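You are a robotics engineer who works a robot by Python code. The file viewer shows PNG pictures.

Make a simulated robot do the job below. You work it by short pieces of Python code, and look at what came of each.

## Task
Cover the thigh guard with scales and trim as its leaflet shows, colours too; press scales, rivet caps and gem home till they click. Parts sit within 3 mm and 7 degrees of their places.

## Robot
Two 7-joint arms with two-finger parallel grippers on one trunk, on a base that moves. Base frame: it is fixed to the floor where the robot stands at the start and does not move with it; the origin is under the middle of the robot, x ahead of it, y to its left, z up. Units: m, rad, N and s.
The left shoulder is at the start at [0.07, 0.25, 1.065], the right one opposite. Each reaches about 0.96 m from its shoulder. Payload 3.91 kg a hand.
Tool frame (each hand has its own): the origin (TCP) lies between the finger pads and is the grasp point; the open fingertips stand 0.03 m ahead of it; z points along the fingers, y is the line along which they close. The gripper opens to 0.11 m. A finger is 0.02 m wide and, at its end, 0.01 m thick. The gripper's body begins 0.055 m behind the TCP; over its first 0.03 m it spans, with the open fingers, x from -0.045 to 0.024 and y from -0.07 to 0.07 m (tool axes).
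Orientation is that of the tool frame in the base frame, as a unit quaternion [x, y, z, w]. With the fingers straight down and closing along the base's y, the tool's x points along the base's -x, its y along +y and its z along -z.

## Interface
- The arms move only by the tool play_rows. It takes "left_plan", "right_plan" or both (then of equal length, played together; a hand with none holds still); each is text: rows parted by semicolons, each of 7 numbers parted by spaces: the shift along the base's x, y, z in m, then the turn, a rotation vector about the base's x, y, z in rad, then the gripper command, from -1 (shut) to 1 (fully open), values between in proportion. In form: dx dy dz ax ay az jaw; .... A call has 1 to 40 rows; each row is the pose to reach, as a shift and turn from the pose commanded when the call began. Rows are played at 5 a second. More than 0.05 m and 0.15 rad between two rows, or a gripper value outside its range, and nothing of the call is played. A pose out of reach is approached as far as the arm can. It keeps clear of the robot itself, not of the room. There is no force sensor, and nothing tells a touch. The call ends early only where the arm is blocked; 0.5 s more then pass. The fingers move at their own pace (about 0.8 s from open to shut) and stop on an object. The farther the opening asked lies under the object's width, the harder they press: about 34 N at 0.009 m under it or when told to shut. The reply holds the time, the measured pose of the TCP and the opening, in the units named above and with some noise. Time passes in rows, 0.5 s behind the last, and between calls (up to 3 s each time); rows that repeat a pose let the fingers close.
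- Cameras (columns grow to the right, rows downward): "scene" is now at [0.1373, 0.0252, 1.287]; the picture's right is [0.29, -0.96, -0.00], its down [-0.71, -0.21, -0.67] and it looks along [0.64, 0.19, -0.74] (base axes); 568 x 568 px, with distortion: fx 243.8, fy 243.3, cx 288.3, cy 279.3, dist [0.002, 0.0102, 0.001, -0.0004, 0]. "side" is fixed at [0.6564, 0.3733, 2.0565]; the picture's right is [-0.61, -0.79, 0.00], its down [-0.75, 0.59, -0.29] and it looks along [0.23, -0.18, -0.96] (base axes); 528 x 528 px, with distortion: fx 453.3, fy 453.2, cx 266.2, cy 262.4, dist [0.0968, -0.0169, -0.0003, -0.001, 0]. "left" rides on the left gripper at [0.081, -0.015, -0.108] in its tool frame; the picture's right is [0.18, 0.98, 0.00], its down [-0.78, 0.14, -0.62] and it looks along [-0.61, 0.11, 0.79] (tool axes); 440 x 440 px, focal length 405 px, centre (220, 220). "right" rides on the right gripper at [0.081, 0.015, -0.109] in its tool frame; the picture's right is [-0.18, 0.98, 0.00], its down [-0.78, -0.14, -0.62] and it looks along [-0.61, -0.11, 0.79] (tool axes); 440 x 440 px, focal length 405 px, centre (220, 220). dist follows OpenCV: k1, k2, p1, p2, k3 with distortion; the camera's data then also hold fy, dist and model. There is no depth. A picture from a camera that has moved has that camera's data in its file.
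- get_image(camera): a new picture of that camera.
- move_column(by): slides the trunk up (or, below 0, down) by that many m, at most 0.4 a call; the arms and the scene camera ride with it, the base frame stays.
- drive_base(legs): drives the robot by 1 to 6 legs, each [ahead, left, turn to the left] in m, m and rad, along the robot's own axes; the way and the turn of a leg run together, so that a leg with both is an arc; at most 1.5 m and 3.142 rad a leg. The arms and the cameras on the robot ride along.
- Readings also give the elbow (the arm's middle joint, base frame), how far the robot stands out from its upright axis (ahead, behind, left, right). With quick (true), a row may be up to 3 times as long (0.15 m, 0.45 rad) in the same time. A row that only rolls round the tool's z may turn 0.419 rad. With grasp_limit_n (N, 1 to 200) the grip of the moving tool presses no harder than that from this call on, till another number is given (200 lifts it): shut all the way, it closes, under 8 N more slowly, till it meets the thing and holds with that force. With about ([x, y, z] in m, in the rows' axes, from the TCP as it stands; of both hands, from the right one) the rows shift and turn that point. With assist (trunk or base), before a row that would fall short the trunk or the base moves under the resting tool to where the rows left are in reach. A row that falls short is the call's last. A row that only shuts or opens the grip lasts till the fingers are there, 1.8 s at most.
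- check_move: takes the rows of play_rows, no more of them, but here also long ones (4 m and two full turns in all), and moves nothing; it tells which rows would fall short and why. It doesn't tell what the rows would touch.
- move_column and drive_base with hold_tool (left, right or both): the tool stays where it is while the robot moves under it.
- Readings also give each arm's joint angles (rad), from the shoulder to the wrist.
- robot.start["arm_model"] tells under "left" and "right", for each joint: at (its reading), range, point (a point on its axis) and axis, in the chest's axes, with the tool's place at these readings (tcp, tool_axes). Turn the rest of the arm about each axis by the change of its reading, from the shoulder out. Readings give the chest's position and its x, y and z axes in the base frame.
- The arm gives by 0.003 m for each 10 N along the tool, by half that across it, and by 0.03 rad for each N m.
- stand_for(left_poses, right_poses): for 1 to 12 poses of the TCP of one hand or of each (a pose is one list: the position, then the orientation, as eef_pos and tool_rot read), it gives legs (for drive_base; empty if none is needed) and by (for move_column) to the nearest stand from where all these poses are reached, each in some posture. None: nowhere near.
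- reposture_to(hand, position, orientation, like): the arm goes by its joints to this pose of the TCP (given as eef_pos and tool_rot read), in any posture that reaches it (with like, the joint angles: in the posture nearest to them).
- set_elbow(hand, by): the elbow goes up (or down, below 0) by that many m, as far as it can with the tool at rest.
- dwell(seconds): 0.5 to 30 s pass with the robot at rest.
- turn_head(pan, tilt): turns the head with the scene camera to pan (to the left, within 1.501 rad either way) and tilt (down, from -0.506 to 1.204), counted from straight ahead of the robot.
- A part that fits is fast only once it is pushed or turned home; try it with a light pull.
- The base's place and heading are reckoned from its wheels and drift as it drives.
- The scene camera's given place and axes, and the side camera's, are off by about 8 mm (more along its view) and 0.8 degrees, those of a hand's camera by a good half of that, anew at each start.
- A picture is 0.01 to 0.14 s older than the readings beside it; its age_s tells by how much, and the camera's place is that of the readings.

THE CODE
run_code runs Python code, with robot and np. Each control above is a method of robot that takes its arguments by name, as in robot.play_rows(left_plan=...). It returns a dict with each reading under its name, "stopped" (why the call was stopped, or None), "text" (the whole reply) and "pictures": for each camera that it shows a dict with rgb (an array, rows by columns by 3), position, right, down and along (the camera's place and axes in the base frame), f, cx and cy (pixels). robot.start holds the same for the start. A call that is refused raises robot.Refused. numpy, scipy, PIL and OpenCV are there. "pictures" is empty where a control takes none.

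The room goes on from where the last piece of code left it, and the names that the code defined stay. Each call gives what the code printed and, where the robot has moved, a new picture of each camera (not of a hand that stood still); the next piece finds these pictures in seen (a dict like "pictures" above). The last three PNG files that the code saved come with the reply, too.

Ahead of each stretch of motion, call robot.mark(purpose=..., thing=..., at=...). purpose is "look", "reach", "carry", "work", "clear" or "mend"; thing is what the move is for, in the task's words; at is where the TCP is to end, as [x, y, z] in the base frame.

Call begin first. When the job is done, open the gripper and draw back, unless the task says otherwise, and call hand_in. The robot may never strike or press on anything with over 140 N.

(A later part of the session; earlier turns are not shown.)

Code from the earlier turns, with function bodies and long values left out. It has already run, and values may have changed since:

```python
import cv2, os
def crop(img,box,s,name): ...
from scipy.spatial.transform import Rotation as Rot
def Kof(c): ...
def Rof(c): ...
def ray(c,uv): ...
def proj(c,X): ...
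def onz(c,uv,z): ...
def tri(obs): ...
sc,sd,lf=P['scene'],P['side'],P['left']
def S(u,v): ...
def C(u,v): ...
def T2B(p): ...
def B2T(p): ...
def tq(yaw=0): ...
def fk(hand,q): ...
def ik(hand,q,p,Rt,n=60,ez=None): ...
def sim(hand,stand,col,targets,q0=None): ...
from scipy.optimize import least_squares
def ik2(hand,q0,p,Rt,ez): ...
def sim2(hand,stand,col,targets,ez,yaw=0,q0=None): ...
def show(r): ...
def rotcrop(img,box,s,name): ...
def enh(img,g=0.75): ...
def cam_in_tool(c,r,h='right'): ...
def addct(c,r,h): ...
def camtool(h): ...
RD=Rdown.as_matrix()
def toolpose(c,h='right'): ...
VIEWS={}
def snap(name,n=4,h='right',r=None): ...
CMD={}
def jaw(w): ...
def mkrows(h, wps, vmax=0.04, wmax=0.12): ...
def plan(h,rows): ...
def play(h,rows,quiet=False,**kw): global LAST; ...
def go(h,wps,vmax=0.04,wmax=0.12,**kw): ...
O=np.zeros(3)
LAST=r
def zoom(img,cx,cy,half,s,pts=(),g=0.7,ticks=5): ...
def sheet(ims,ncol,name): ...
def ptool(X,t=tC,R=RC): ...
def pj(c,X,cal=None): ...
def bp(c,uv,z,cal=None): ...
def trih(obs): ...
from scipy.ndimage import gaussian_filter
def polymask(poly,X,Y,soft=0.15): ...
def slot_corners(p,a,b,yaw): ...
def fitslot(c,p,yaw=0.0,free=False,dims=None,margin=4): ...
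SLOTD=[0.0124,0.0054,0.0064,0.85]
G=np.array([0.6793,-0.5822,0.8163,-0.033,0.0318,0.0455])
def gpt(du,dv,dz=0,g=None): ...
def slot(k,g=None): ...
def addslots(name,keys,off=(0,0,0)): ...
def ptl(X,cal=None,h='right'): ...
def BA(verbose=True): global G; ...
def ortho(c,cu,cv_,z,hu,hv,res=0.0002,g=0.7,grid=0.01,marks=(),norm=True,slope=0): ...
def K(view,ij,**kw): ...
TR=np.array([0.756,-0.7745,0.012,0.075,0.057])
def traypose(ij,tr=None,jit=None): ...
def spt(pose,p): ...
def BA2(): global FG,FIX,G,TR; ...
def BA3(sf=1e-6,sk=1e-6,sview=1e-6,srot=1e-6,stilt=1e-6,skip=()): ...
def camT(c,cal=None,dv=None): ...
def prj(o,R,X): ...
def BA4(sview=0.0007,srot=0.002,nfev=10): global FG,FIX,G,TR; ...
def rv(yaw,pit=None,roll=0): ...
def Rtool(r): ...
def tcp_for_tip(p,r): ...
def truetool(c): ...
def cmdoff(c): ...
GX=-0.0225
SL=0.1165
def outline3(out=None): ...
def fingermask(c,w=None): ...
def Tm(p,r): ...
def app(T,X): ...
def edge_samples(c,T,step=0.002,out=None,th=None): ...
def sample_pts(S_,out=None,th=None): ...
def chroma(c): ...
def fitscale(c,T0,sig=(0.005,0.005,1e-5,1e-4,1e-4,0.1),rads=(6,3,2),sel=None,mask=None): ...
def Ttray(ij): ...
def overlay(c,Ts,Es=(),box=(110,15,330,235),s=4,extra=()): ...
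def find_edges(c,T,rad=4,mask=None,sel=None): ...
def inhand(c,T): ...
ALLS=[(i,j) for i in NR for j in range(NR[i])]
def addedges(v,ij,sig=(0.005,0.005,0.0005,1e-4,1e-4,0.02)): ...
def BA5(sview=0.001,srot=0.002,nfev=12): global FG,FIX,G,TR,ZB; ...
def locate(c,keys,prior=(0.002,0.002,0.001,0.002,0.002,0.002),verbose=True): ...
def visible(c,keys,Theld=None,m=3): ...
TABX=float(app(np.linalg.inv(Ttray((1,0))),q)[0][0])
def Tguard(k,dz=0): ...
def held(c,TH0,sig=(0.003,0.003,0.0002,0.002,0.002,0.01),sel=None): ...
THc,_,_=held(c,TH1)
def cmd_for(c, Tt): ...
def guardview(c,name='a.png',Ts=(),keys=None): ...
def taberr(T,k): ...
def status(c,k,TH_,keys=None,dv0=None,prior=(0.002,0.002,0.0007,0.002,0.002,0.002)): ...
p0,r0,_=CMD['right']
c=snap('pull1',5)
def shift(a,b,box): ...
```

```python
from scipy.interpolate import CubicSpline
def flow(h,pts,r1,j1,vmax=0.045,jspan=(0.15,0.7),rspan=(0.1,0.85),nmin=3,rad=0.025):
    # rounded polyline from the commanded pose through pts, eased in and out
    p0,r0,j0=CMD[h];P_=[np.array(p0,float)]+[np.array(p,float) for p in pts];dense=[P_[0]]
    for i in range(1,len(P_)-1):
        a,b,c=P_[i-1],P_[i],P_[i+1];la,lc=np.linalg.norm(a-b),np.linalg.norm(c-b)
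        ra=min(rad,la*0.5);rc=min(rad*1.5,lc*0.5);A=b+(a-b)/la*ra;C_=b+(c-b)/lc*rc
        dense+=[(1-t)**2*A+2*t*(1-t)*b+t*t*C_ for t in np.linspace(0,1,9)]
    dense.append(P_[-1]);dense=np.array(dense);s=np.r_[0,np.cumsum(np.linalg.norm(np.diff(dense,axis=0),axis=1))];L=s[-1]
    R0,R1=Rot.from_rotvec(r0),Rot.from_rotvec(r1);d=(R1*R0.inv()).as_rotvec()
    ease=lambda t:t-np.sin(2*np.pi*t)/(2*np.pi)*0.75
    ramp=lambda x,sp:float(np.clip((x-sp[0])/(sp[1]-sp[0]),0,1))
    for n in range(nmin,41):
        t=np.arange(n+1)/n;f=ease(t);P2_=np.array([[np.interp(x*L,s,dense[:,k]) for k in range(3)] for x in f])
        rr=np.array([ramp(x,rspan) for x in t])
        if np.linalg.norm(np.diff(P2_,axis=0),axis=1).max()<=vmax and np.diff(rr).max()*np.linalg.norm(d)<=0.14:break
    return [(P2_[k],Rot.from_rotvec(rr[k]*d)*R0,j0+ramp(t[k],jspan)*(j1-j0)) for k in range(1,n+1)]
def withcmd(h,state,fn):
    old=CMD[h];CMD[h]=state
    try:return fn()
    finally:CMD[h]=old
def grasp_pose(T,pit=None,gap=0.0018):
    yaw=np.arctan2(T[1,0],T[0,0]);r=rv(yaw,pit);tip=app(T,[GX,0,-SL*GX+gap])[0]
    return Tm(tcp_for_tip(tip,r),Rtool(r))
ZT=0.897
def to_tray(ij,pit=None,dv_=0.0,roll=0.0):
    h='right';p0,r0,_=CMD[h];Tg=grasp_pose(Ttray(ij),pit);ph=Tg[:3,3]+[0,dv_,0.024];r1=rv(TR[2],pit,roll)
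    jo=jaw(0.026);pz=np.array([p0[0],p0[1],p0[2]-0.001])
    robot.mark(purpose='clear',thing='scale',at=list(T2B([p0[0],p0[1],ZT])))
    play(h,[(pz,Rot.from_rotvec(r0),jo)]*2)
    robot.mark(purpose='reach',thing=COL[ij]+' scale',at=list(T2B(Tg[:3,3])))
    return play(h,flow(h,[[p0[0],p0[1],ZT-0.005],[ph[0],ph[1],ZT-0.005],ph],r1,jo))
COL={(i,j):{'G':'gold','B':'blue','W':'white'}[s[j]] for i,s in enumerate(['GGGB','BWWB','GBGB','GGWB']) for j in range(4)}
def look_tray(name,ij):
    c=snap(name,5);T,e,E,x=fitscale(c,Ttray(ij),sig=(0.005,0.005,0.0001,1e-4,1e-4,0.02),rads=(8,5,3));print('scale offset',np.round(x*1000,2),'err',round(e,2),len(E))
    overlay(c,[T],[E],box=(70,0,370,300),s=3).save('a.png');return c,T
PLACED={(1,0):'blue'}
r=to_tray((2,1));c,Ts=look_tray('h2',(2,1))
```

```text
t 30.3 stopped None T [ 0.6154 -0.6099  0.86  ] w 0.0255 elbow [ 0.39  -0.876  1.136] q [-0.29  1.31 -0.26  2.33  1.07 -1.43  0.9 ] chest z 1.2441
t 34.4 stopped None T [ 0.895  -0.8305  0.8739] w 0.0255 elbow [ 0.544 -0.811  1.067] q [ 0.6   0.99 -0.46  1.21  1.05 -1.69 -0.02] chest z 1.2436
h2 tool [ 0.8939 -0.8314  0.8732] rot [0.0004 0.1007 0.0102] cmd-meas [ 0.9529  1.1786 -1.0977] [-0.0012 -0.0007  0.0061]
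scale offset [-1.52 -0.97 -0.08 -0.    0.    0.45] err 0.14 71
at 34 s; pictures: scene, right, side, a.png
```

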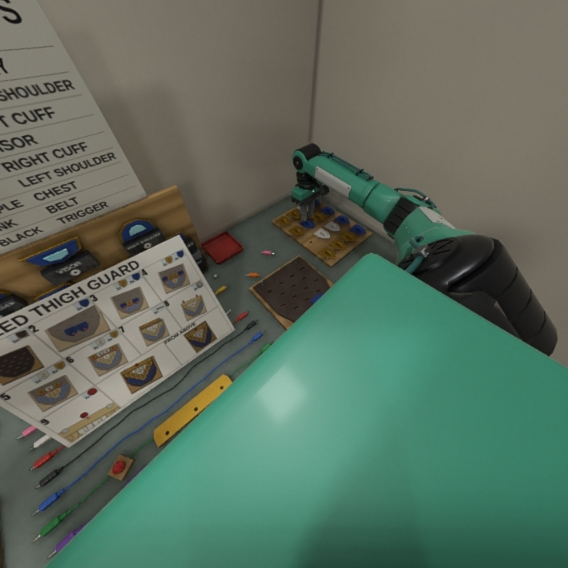

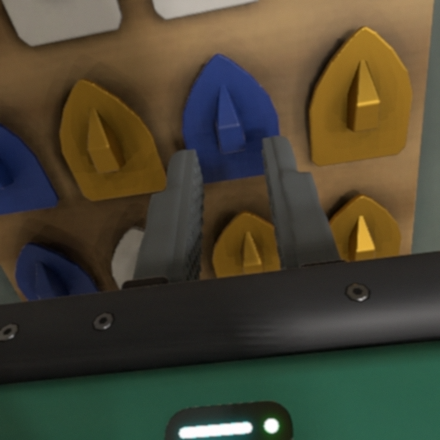

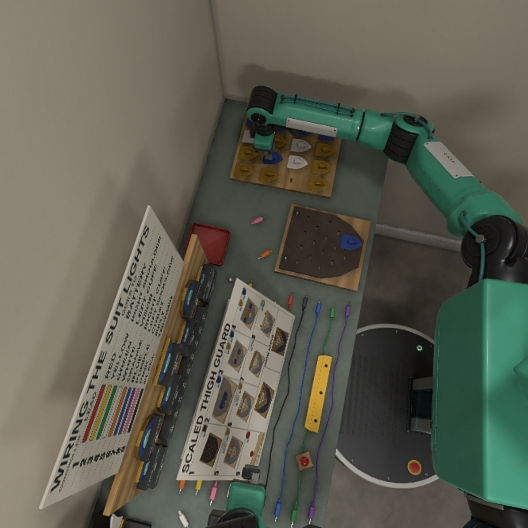

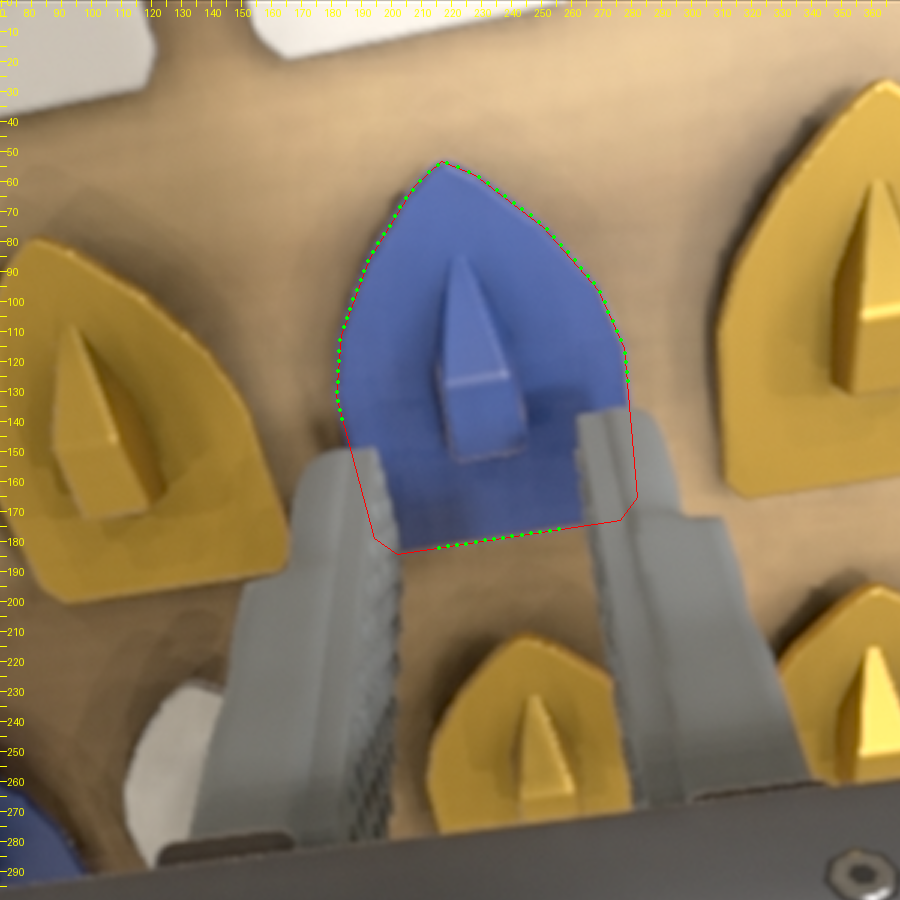

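```python
def do_grasp(name,c,Ts,ij,pit=None,roll=0.0):
    h='right';Tg=grasp_pose(Ts,pit)
    if roll:
        tip=Tg[:3,3]+0.0297*Tg[:3,2];Rr=Rot.from_rotvec(roll*Ts[:3,0]).as_matrix();R=Rr@Tg[:3,:3];Tg=Tm(tip-0.0297*R[:,2],R)
    pc,rc_=cmd_for(c,Tg);p0,r0,j0=CMD[h];Rc=Rot.from_rotvec(rc_);dz=p0[2]-pc[2]
    rows=[(pc+[0,0,dz*0.55],Rc,j0),(pc+[0,0,dz*0.15],Rc,j0),(pc,Rc,j0),(pc,Rc,j0),(pc,Rc,-1)]
    play(h,rows)
    g=snap(name,5);T,e,E,x=fitscale(g,Ts,sig=(0.004,0.004,0.0002,0.002,0.002,0.015),rads=(6,4,3));TH_=inhand(g,T)
    print('w',LAST['right_grip_width'],'moved',np.round(x*1000,2),'err',round(e,2),len(E),'tab in tool',np.round(app(TH_,[TABX,0,-0.006])[0]*1000,2),'rot',np.round(Rot.from_matrix(TH_[:3,:3]@THc[:3,:3].T).as_rotvec(),3))
    return g,TH_,T,E
GOFF=np.array([0.0001,-0.0019,-0.0008])   # commanded minus true tool position over the guard
AIM=np.array([-0.0005,0.0001,0])
def Taim(k,dz): return Tm(AIM,O)@Tguard(k,dz)
def to_guard(k,TH_,col,dz=0.0105):
    h='right';p0,r0,_=CMD[h];Tt=Taim(k,dz)@np.linalg.inv(TH_);pc=Tt[:3,3]+GOFF;rc_=Rot.from_matrix(Tt[:3,:3]@RD.T).as_rotvec()
    robot.mark(purpose='carry',thing=col+' scale',at=list(T2B(Tt[:3,3]-[0,0,dz])))
    lift=[(p0+[0,0,0.005],Rot.from_rotvec(r0),-1),(p0+[0,0,0.014],Rot.from_rotvec(r0),-1)]
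    rows=withcmd(h,[lift[-1][0],r0,-1],lambda:flow(h,[[p0[0],p0[1],ZT+0.003],[pc[0],pc[1],ZT+0.006],pc],rc_,-1,rad=0.02))
    return play(h,lift+rows[1:]+[rows[-1]])
DVG=np.array([-0.001,0.0015,0,0,0,0.])
def free_slots(): return [k for k in ALLS if k not in PLACED]
def look_guard(name,k,TH_):
    c=snap(name,5);T,e=status(c,k,TH_,keys=[q for q in free_slots() if q!=k],dv0=DVG);guardview(c,Ts=[T],keys=free_slots());return c,T,e
g,TH2,T,E=do_grasp('grip2',c,Ts,(2,1))
im1=overlay(g,[T],[E],box=(150,55,310,215),s=5);im1.save('b.png')
assert 0.009<LAST['right_grip_width']<0.012
to_guard((1,1),TH2,'blue');c,T,e=look_guard('hv2',(1,1),TH2);held(c,TH2);
```

```text
t 35.8 stopped None T [ 0.8934 -0.831   0.8498] w 0.0105 elbow [ 0.537 -0.808  1.058] q [ 0.58  0.97 -0.46  1.17  1.03 -1.65 -0.04] chest z 1.2454
grip2 tool [ 0.8934 -0.8292  0.8496] rot [0.0005 0.1015 0.0195] cmd-meas [ 0.8618 -0.8522 -2.731 ] [-0.0025 -0.0022  0.0033]
w 0.0105 moved [ 0.78  2.3   0.11 -0.13 20.58 21.14] err 0.12 60 tab in tool [-2.2  -0.25 41.03] rot [ 0.005  0.019 -0.008]
t 40.7 stopped None T [ 0.6142 -0.5614  0.8697] w 0.0105 elbow [ 0.395 -0.854  1.074] q [-0.13  1.16 -0.36  2.39  1.   -1.6   0.99] chest z 1.2453
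hv2 tool [ 0.614  -0.5628  0.8689] rot [ 0.0042  0.0836 -0.0483] cmd-meas [ 0.1354 -0.5332 -0.0034] [-0.0007 -0.0027  0.0049]
dv [-0.83  1.91 -0.14  0.34  0.25  0.08] res px [ 0.01 -0.01] fit [np.float64(1.0)]
[(2, 0)] tab err mm [-1.54  0.7   9.54] rot [ 0.0008  0.003  -0.0049] cmd-true [ 0.99 -2.49  0.16]
held [ -0.35  -0.4    0.64   0.06   0.67 -12.56] 0.13 57
at 41 s; pictures: scene, right, side, b.png, a.png
```

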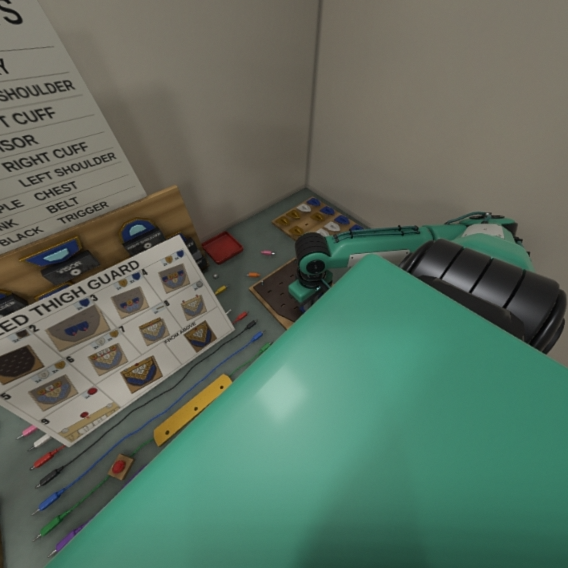

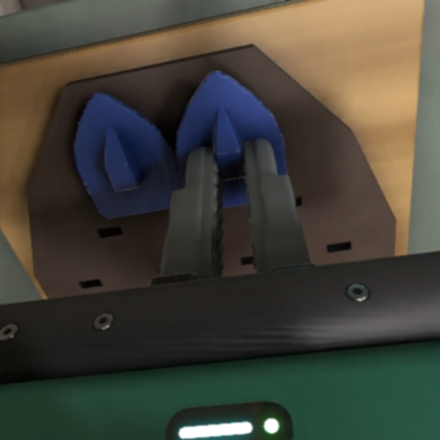

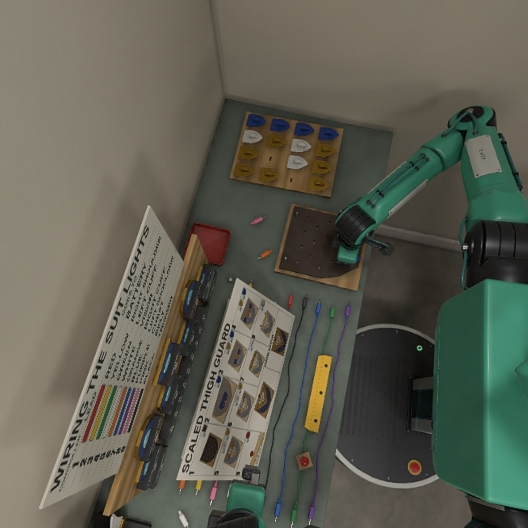

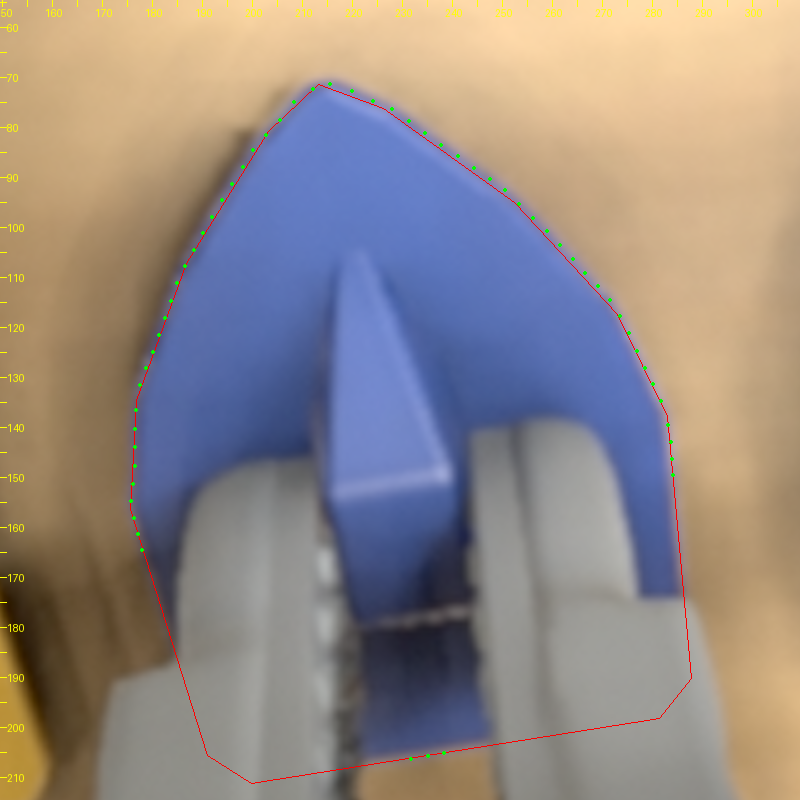

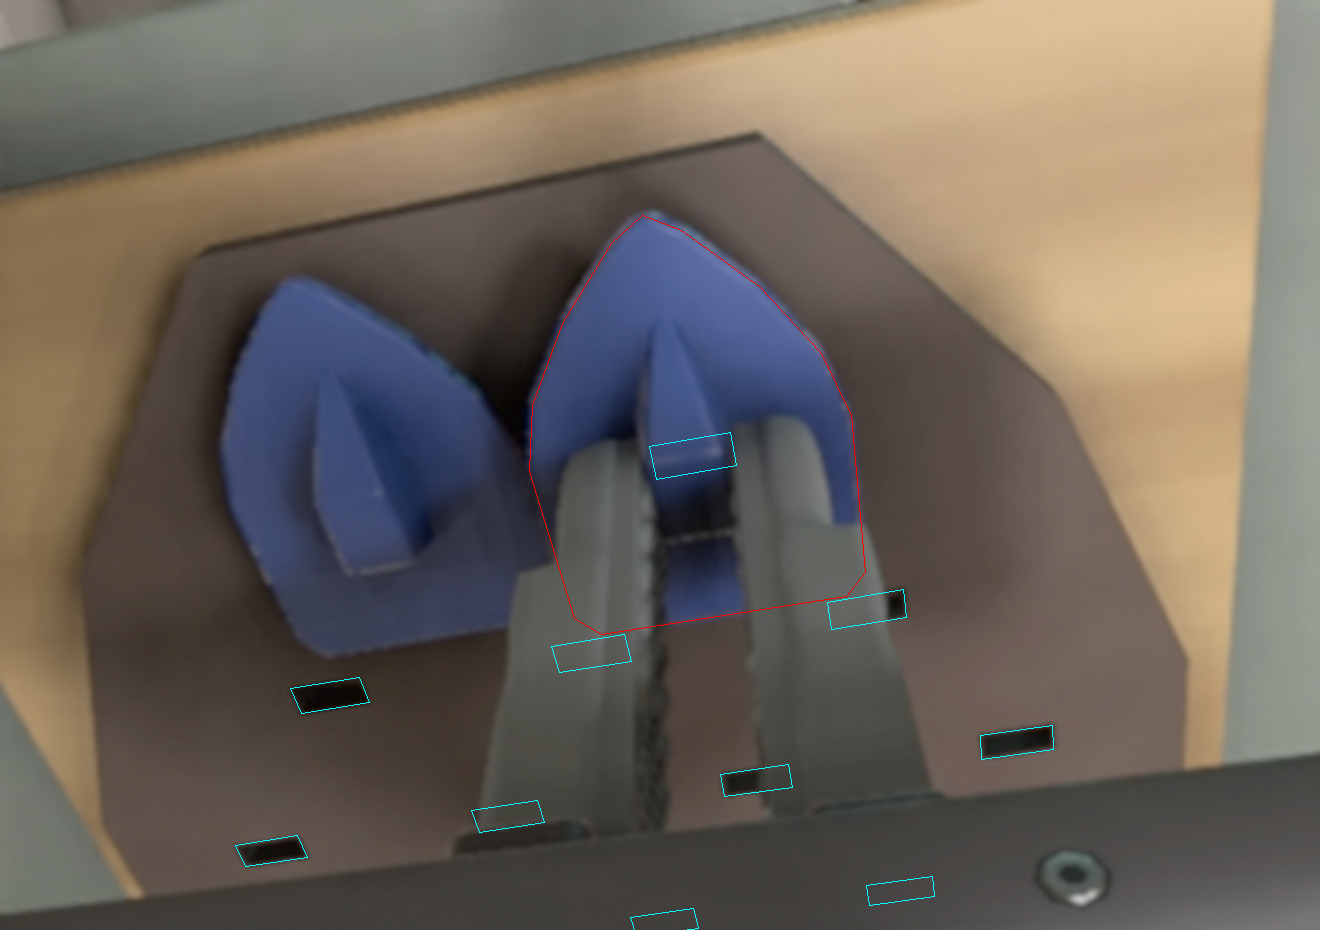

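```python
def fitscale(c,T0,sig=(0.005,0.005,1e-5,1e-4,1e-4,0.1),rads=(6,3,2),sel=None,mask=None):
    x=np.zeros(6);piv=np.array([-0.025,0,0]);mk=lambda x:T0@Tm(piv,O)@Tm(x[:3],x[3:])@Tm(-piv,O)
    for rad in rads:
        E=find_edges(c,mk(x),rad,mask,sel)
        if len(E)<6:return None,99,E,x
        P_,_=sample_pts(E[:,:3]);g=lambda x:((pj(c,app(mk(x),P_))-E[:,3:5])*E[:,5:7]).sum(1);w=np.ones(len(E))
        for sc_ in (2.0,0.8,0.5,0.5):
            s=least_squares(lambda x:np.r_[w*g(x)/1.0,x/np.array(sig)],x,x_scale=1e-3,max_nfev=4);x=s.x;w=1/np.sqrt(1+(g(x)/sc_)**2)
    return mk(x),float(np.median(np.abs(g(x)))),E,x
def fingermask(c,w=None):
    w=c['w'] if w is None else w;m=np.zeros((440,440),np.uint8)
    for sg in(-1,1):
        for (za,zb,t,hw) in [(0.0305,0.0,0.0105,0.0100),(0.0095,-0.056,0.0160,0.011)]:
            P_=[[x,sg*(w/2+y),z] for x in(-hw,hw) for y in(-0.0002,t) for z in(za,zb)]
            cv2.fillConvexPoly(m,cv2.convexHull(np.round(ptl(np.array(P_),h=c['hand'])).astype(np.int32)),1)
        P_=[[x,sg*(w/2+y),z] for x in(-0.012,0.0135) for y in(-0.0002,0.0175) for z in(-0.047,-0.056)]
        cv2.fillConvexPoly(m,cv2.convexHull(np.round(ptl(np.array(P_),h=c['hand'])).astype(np.int32)),1)
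    if c['hand']=='right': cv2.fillConvexPoly(m,np.array([[0,304],[439,250],[439,439],[0,439]]),1)
    else: cv2.fillConvexPoly(m,np.array([[0,232],[439,290],[439,439],[0,439]]),1)
    return cv2.dilate(m,np.ones((3,3),np.uint8))>0
def occl(c,TH_=None,placed=True):
    m=fingermask(c).astype(np.uint8);Ts=[]
    if TH_ is not None:
        p,R=truetool(c);Ts.append(Tm(p,R)@TH_)
    if placed:Ts+=[Tguard(k) for k in PLACED]
    for T in Ts:
        P_=np.r_[outline3(),outline3()-[0,0,0.002],[[-0.02,0,0.013],[-0.033,0,0.016]]]
        cv2.fillConvexPoly(m,cv2.convexHull(np.round(pj(c,app(T,P_))).astype(np.int32)),1)
    return cv2.dilate(m,np.ones((3,3),np.uint8))>0
def fitslotm(c,p,mask,margin=4):
    D=SLOTD;yaw=G[3];uv=pj(c,slot_corners(p,D[0],D[1],yaw));x0,y0=np.floor(uv.min(0)-margin).astype(int);x1,y1=np.ceil(uv.max(0)+margin).astype(int)
    x0=max(x0,0);y0=max(y0,0);x1=min(x1,439);y1=min(y1,439)
    if x1-x0<8 or y1-y0<6:return None
    I=c['rgbf'][y0:y1+1,x0:x1+1];ss=3;ok=~mask[y0:y1+1,x0:x1+1].ravel()
    X,Y=np.meshgrid(x0-.5+(np.arange((x1-x0+1)*ss)+.5)/ss,y0-.5+(np.arange((y1-y0+1)*ss)+.5)/ss)
    ins=polymask(uv,X,Y).reshape(I.shape[0],ss,I.shape[1],ss).mean((1,3)).ravel();area=cv2.contourArea(uv.astype(np.float32));frac=(ins*ok).sum()/area
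    if frac<0.3:return None
    xn=(X-X.mean())/10;yn=(Y-Y.mean())/10;o,_=camT(c);Iv=I.reshape(-1,3)[ok]
    def res(x):
        q=p+[x[0]*1e-3,x[1]*1e-3,0];T=slot_corners(q,D[0],D[1],yaw);B=T-[0,0,D[2]]
        t,b=pj(c,T),pj(c,B);mt=polymask(t,X,Y,0.2);mb=polymask(b,X,Y,0.2)*mt;i,j=(2,3) if o[0]<q[0] else (0,1)
        mf=np.minimum(polymask([t[i],t[j],b[j],b[i]],X,Y,0.2)*mt,mt-mb);ms=np.clip(mt-mb-mf,0,1)
        L=1-mt;A=[L,L*xn,L*yn,mb,mb*xn,mf,ms]
        A=np.array([gaussian_filter(m,D[3]*ss,mode='nearest').reshape(I.shape[0],ss,I.shape[1],ss).mean((1,3)).ravel()[ok] for m in A]).T
        co=np.linalg.solve(A.T@A+1e-2*np.eye(A.shape[1]),A.T@Iv);return (A@co-Iv).ravel()
    s=least_squares(res,[0.01,0.01],jac=lambda x:np.array([(res(x+0.03*e)-res(x-0.03*e))/0.06 for e in np.eye(2)]).T,max_nfev=12)
    q=p+[s.x[0]*1e-3,s.x[1]*1e-3,0];rms=np.sqrt(np.mean(s.fun**2))
    return q,pj(c,q)[0],rms,frac,rms/ (Iv.std(0).mean()+1e-6)
def set_prior(c):
    # start from the mean of the reading and of the command (less its usual offset)
    c['dv']=np.zeros(6);p,R=truetool(c);h=c['hand'];c['cmd']=(CMD[h][0].copy(),np.array(CMD[h][1]))
def locate2(c,keys,TH_,dv0,prior=(0.002,0.002,0.0006,0.002,0.002,0.004)):
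    c['dv']=dv0.copy();obs=[]
    for it in range(3):
        mask=occl(c,TH_);obs=[]
        for k in keys:
            f_=fitslotm(c,slot(k),mask,6 if it==0 else 4)
            if f_ is not None and f_[4]<0.45 and (it>0 or f_[3]>0.8):obs.append((k,)+f_)
        if not obs: continue
        sg=np.array([0.2 if o[4]>0.9 else 0.4 for o in obs]);w=np.ones(len(obs))
        g=lambda x:np.array([prj(*camT(c,None,x),slot(o[0]))[0]-o[2] for o in obs])
        for q in range(3):
            s=least_squares(lambda x:np.r_[(g(x)*(w/sg)[:,None]).ravel(),(x-dv0)/np.array(prior)],c['dv'],x_scale=1e-3);c['dv']=s.x;w=1/np.sqrt(1+(np.linalg.norm(g(s.x),axis=1)/0.6)**2)
    print('dv',np.round(c['dv']*1000,2),[(o[0],round(float(o[4]),1),np.round(e,1).tolist()) for o,e in zip(obs,g(c['dv']))] if obs else 'NO SLOTS')
    return obs
def status(c,k,TH_,dv0=None):
    obs=locate2(c,[q for q in free_slots() if q!=k],TH_,DVG if dv0 is None else dv0)
    p,R=truetool(c);T=Tm(p,R)@TH_;e,rr=taberr(T,k)
    print('tab err mm',np.round(e,2),'rot',np.round(rr,4),'cmd-true',np.round((CMD['right'][0]-p)*1000,2));return T,e
GS=(0.004,0.004,0.0003,0.003,0.003,0.01)
for v,T0 in (('grip1',Ttray((1,0))),('grip2',Ts)):
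    c=VIEWS[v];T,e,E,x=fitscale(c,T0,sig=GS,rads=(6,4,3));TH_=inhand(c,T);print(v,np.round(x*1000,2),e,np.round(app(TH_,[TABX,0,-0.006])[0]*1000,2),np.round(Rot.from_matrix(TH_[:3,:3]@THc[:3,:3].T).as_rotvec(),3))
TH2=TH_;c=VIEWS['hv2'];T,e=status(c,(1,1),TH2)
T1,e,E,x=fitscale(c,Tguard((1,0)),sig=(0.004,0.004,0.0003,0.003,0.003,0.02),rads=(5,3,3));print('placed scale vs nominal',np.round(x*1000,2),e,len(E))
m=occl(c,TH2);im=c['rgb'].copy();im[m]=(im[m]*0.6+np.array([90,0,0])).astype(np.uint8);crop(im,(0,0,440,320),2.5,'a.png')
```

```text
grip1 [-0.46 -1.    0.03  0.07 -0.66  3.62] 0.1299904177542695 [-1.29 -0.32 40.06] [-0.003  0.001  0.001]
grip2 [ 1.05  1.63  0.04  0.13  0.71 12.44] 0.29909617657409193 [-2.63 -0.51 41.56] [ 0.004 -0.001  0.   ]
dv [-0.64  1.99 -0.18  0.89  0.05 -1.7 ] [((2, 0), 1.0, [-0.0, -0.1]), ((3, 0), 1.0, [0.1, 0.0]), ((3, 2), 0.4, [0.0, 0.0]), ((3, 3), 1.0, [-0.0, 0.0])]
tab err mm [-0.93  0.48  8.95] rot [ 0.0013 -0.017  -0.0154] cmd-true [ 0.8  -2.51  0.19]
placed scale vs nominal [-0.22 -0.19  0.17 -0.59 -0.8   2.21] 0.12422247449831701 89
at 41 s; pictures: a.png
```

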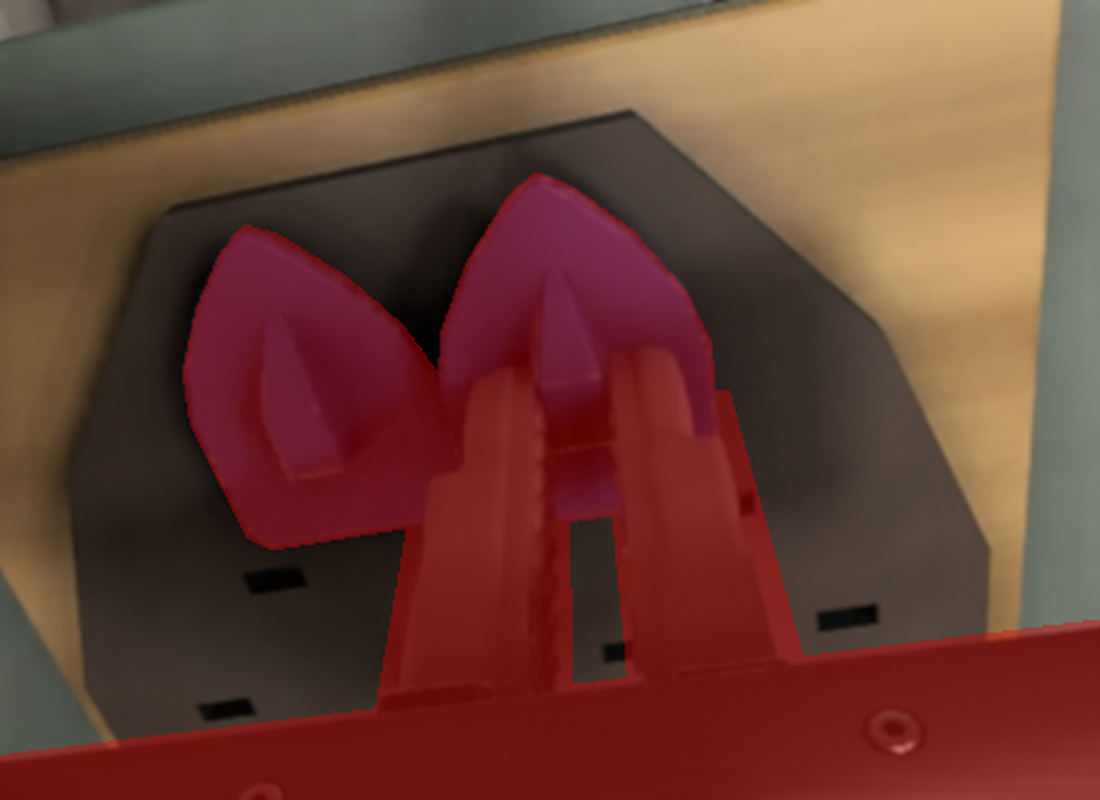

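```python
GS=(0.004,0.004,0.0004,0.003,0.015,0.01);AIM=np.array([-0.0002,0,0])
c=VIEWS['grip2'];T,e,E,x=fitscale(c,Ts,sig=GS,rads=(6,4,3));TH2=inhand(c,T);print(np.round(x*1000,2),e,np.round(app(TH2,[TABX,0,-0.006])[0]*1000,2))
def insert(name,c,k,TH_,col,press=0.006):
    h='right';Tt=Taim(k,0)@np.linalg.inv(TH_);pc,rc_=cmd_for(c,Tt);Rc=Rot.from_rotvec(rc_);p0=CMD[h][0];dz=p0[2]-pc[2]
    print('correction mm',np.round((pc-p0)*1000,2))
    robot.mark(purpose='work',thing=col+' scale',at=list(T2B(Tt[:3,3])))
    play(h,[(pc+[0,0,z],Rc,-1) for z in (dz-0.001,dz*0.6,dz*0.25,-0.001,-press)])
    c2_=snap(name,4);T,e=status(c2_,k,TH_,c['dv']);guardview(c2_,Ts=[T],keys=free_slots());return c2_,e,pc
def pull(name,c,k,TH_,pc,e,up=0.0018):
    h='right';p0,r0,_=CMD[h];Rc=Rot.from_rotvec(r0);zs=pc[2]+e[2]/1000
    play(h,[(np.array([p0[0],p0[1],zs-0.001]),Rc,-1),(np.array([p0[0],p0[1],zs+up]),Rc,-1)])
    c2_=snap(name,4);T,e2=status(c2_,k,TH_,c['dv'])
    boxes=[]
    for q in free_slots():
        uv=pj(c,slot(q))[0]
        if q!=k and 20<uv[0]<420 and 12<uv[1]<290 and not occl(c,TH_)[int(uv[1]),int(uv[0])]:boxes.append((int(uv[0])-17,int(uv[1])-7,int(uv[0])+17,int(uv[1])+7))
    print('picture shift at slots',[None if s is None else s.tolist() for s in [shift(c,c2_,b) for b in boxes]],'scale',shift(c,c2_,(205,95,240,160)))
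    return c2_,e2
c=VIEWS['hv2'];T,e=status(c,(1,1),TH2)
ci,e,pc=insert('in2b',c,(1,1),TH2,'blue')
if abs(e[2])<1.8: cp,e2=pull('pull2',ci,(1,1),TH2,pc,e)
```

```text
[ 0.98  1.65  0.15  0.11 10.   12.72] 0.2467226305252056 [-2.49 -0.49 41.49]
dv [-0.64  1.99 -0.18  0.89  0.05 -1.7 ] [((2, 0), 1.0, [-0.0, -0.1]), ((3, 0), 1.0, [0.1, 0.0]), ((3, 2), 0.4, [0.0, 0.0]), ((3, 3), 1.0, [-0.0, 0.0])]
tab err mm [-1.08  0.5   9.03] rot [ 0.0014 -0.0077 -0.0152] cmd-true [ 0.8  -2.51  0.19]
correction mm [ 1.2  -0.46 -9.04]
t 42.1 stopped None T [ 0.6158 -0.5634  0.8582] w 0.0105 elbow [ 0.398 -0.852  1.069] q [-0.13  1.14 -0.39  2.37  0.98 -1.6   0.96] chest z 1.2427
in2b tool [ 0.6161 -0.5631  0.8587] rot [ 0.0034  0.0897 -0.03  ] cmd-meas [-0.7713 -0.6333 -4.7783] [-0.0019 -0.0012  0.0017]
dv [-1.47  1.48  0.41  0.21 -0.4   0.02] [((2, 0), 1.0, [-0.0, 0.1]), ((3, 0), 0.4, [-0.1, -0.1]), ((3, 3), 0.6, [0.3, -0.1])]
tab err mm [ 0.06 -0.34 -0.6 ] rot [ 0.0008 -0.0021  0.0049] cmd-true [ 0.64 -2.14 -5.22]
t 42.7 stopped None T [ 0.616  -0.5634  0.8584] w 0.0105 elbow [ 0.399 -0.849  1.071] q [-0.12  1.14 -0.39  2.37  0.98 -1.6   0.96] chest z 1.2437
pull2 tool [ 0.6164 -0.563   0.859 ] rot [ 0.0035  0.0918 -0.0305] cmd-meas [-1.0531 -0.787   2.0992] [-0.002  -0.0032  0.0023]
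dv [-1.73  1.39  0.31 -0.01 -0.01  0.83] [((2, 0), 1.0, [0.0, 0.1]), ((3, 0), 0.4, [-0.1, -0.2]), ((3, 3), 0.6, [0.0, -0.1])]
tab err mm [-0.07 -0.26 -0.4 ] rot [0.0006 0.0004 0.0051] cmd-true [ 0.67 -2.24  1.79]
picture shift at slots [[-0.12, -0.01, 1.0], [-0.02, 0.1, 1.0]] scale [0.03 0.02 1.  ]
at 43 s; pictures: scene, right, side, a.png
```

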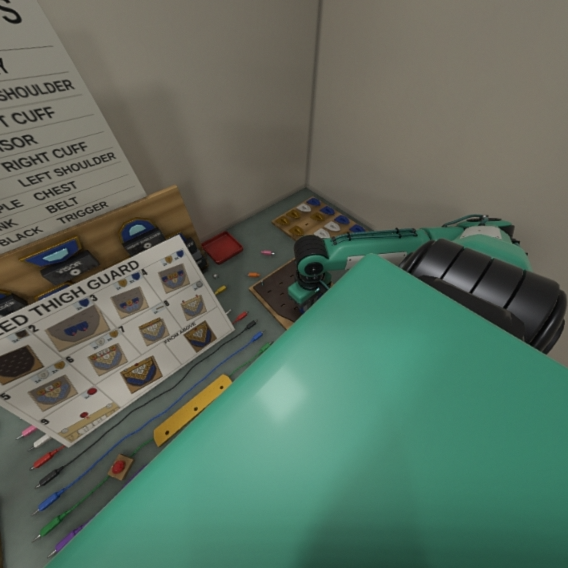

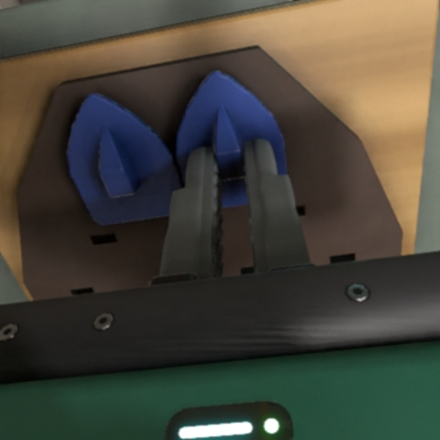

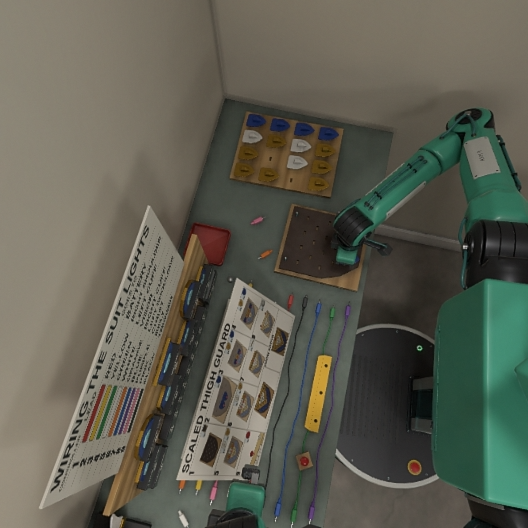

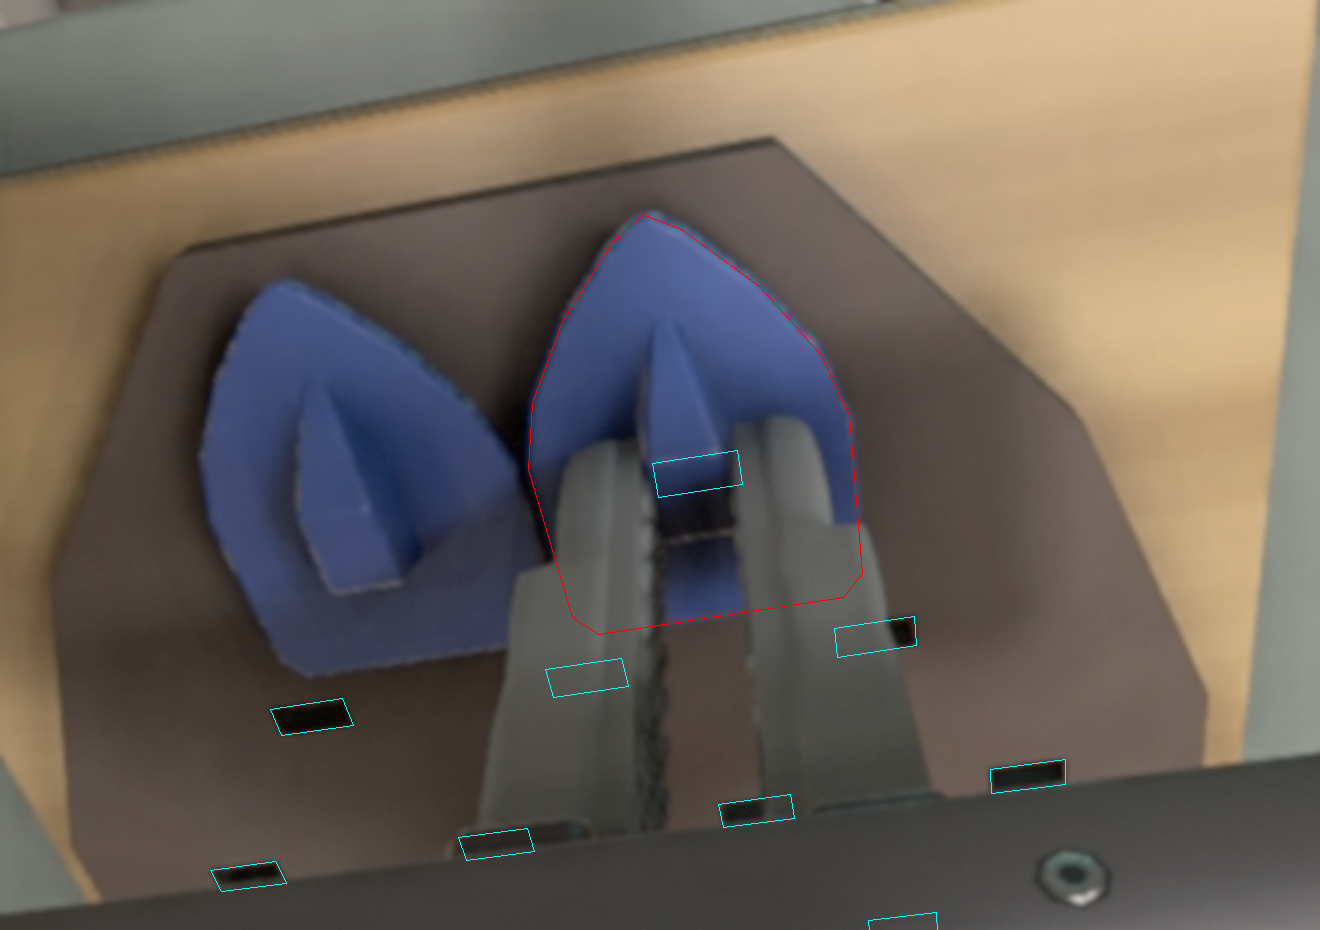

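```python
def onx(c,uv,x):
    o,r=ray(c,uv);return o+r*(x-o[0])/r[0]-np.array([0.4708,0.248,1.0948])
for n,uv,x in [('green L',(166.5,130),0.45),('green R',(241,140),0.45),('green R far',(251,132),0.49),('rail L',(168.5,140),0.447),('rail R',(242.4,153),0.447),('tip L inner',(194,199),0.461),('tip R inner',(253,208),0.461),('finger R root outer',(260,156),0.459)]:
    print(n,onx(sc,uv,x))
def slotboxes(c,k,TH_):
    m=occl(c,TH_);B=[]
    for q in free_slots():
        uv=pj(c,slot(q))[0]
        if q!=k and 20<uv[0]<420 and 12<uv[1]<290 and not m[int(uv[1])-6:int(uv[1])+6,max(int(uv[0])-22,0):int(uv[0])+22].any():B.append((int(uv[0])-17,int(uv[1])-7,int(uv[0])+17,int(uv[1])+7))
    return B
def release(name,c,k,TH_,col):
    h='right';p0,r0,_=CMD[h];jo=jaw(0.026)
    robot.mark(purpose='clear',thing=col+' scale',at=list(T2B([p0[0],p0[1],ZT])))
    play(h,[(p0,Rot.from_rotvec(r0),jo)]*2);c2_=snap(name,4)
    print('after release: shift at slots',[None if s is None else s.tolist() for s in [shift(c,c2_,b) for b in slotboxes(c,k,TH_)]],'scale',shift(c,c2_,(200,62,240,120)))
    PLACED[k]=col;return c2_
def to_tray(ij,pit=None,dv_=0.0,roll=0.0,dz=0.024):
    h='right';p0,r0,jo=CMD[h];Tg=grasp_pose(Ttray(ij),pit);ph=Tg[:3,3]+[0,dv_,dz];r1=rv(TR[2],pit,roll)
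    robot.mark(purpose='reach',thing=COL[ij]+' scale',at=list(T2B(Tg[:3,3])))
    return play(h,flow(h,[[p0[0],p0[1],ZT-0.005],[ph[0],ph[1],ZT-0.005],ph],r1,jo))
release('rel2',cp,(1,1),TH2,'blue')
r=to_tray((0,3),dv_=0.03,dz=0.03);c,Ts=look_tray('h3',(0,3))
crop(enh(c['rgb']),(0,0,440,320),2.5,'b.png')
```

```text
green L [-0.0208  0.0453  0.0827]
green R [-0.0208 -0.0649  0.0808]
green R far [ 0.0192 -0.0618  0.0784]
rail L [-0.0238  0.045   0.0712]
rail R [-0.0238 -0.0659  0.0662]
tip L inner [-0.0098  0.0453 -0.026 ]
tip R inner [-0.0098 -0.0647 -0.0243]
finger R root outer [-0.0118 -0.0856  0.0602]
t 43.5 stopped None T [ 0.6162 -0.5632  0.863 ] w 0.0258 elbow [ 0.398 -0.851  1.07 ] q [-0.12  1.14 -0.38  2.37  0.99 -1.61  0.96] chest z 1.2441
rel2 tool [ 0.6158 -0.5633  0.8631] rot [ 0.0016  0.094  -0.0307] cmd-meas [-0.4808 -0.4675 -1.9783] [-0.0001 -0.0054  0.0024]
after release: shift at slots [[0.22, -3.58, 0.99]] scale [-1.16 -2.38  0.99]
t 47.8 stopped None T [ 0.7429 -0.92    0.8782] w 0.0258 elbow [ 0.408 -0.885  1.198] q [-0.21  1.46 -0.13  1.46  1.49 -1.32 -0.05] chest z 1.2462
h3 tool [ 0.7436 -0.9195  0.878 ] rot [0.0015 0.1019 0.0138] cmd-meas [-0.1525  0.2741  0.0714] [-0.0023 -0.0019  0.0025]
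scale offset [ 1.93  0.98  0.03 -0.   -0.    6.03] err 0.21 92
at 48 s; pictures: scene, right, side, a.png, b.png
```

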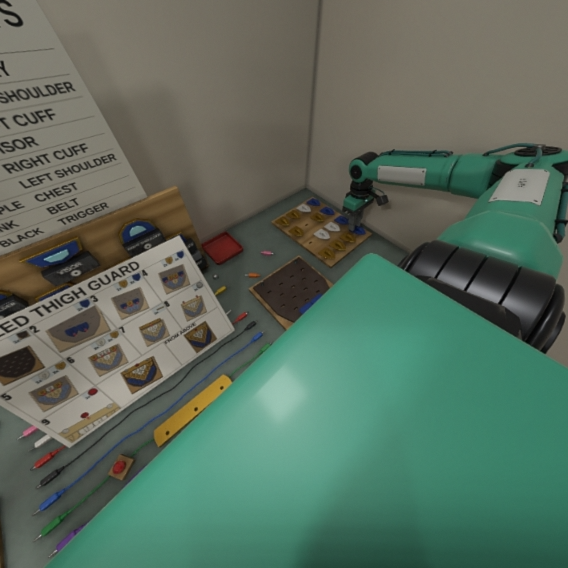

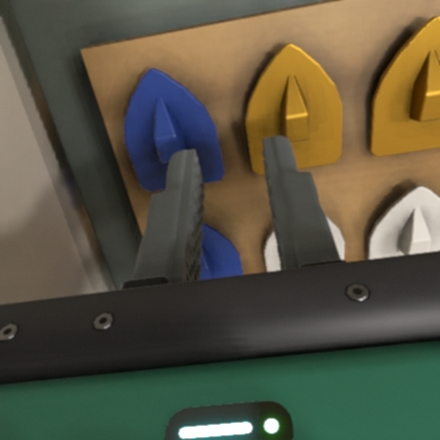

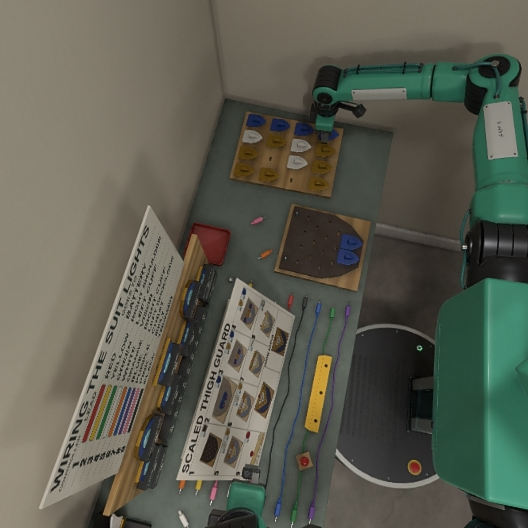

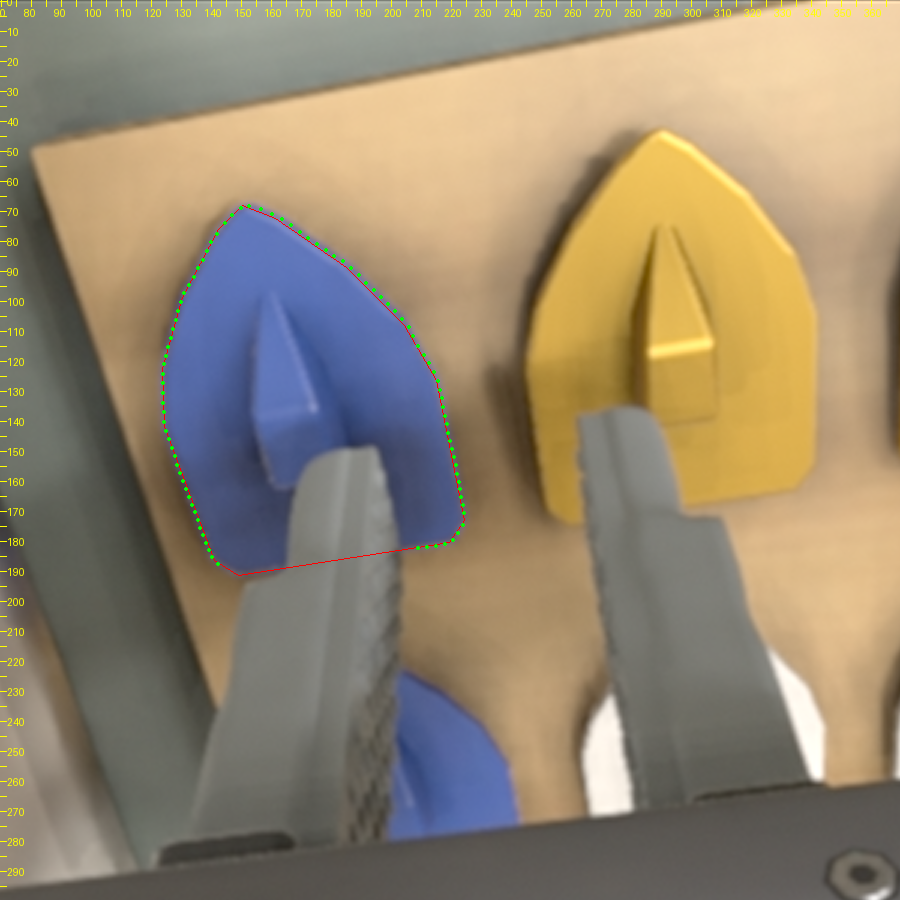

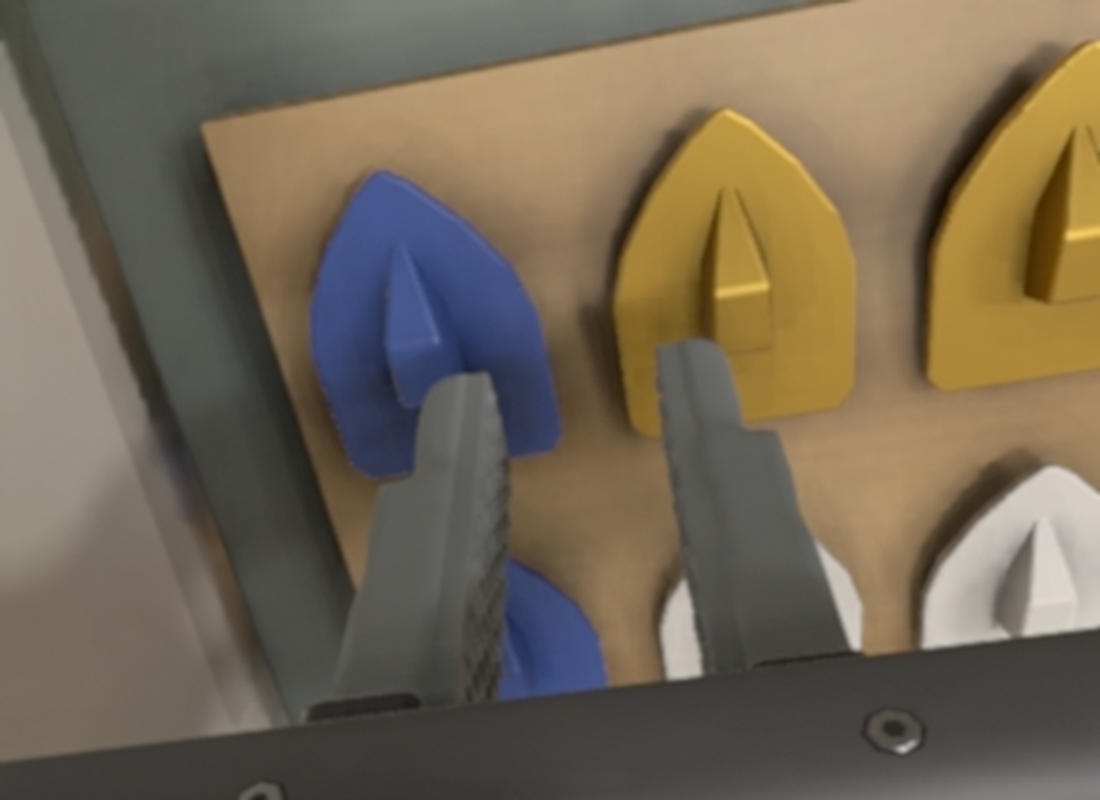

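```python
print(bp(c,[(21,47),(67,167),(112,280)],0.8));print('band top',bp(c,[(0,47),(45,175),(90,280)],0.8));print(Ts[:3,3])
ortho(c,0.78,-0.98,0.8,0.09,0.07,0.0002,g=0.6).save('a.png')
crop(enh(seen['side']['rgb']),(290,50,410,170),7,'b.png')
```

```text
[[ 0.6892 -1.0108  0.8   ]
 [ 0.751  -1.0114  0.8   ]
 [ 0.8329 -1.011   0.8   ]]
band top [[ 0.6877 -1.0205  0.8   ]
 [ 0.7538 -1.0252  0.8   ]
 [ 0.8308 -1.0253  0.8   ]]
[ 0.7649 -0.9478  0.8141]
at 48 s; pictures: a.png, b.png
```

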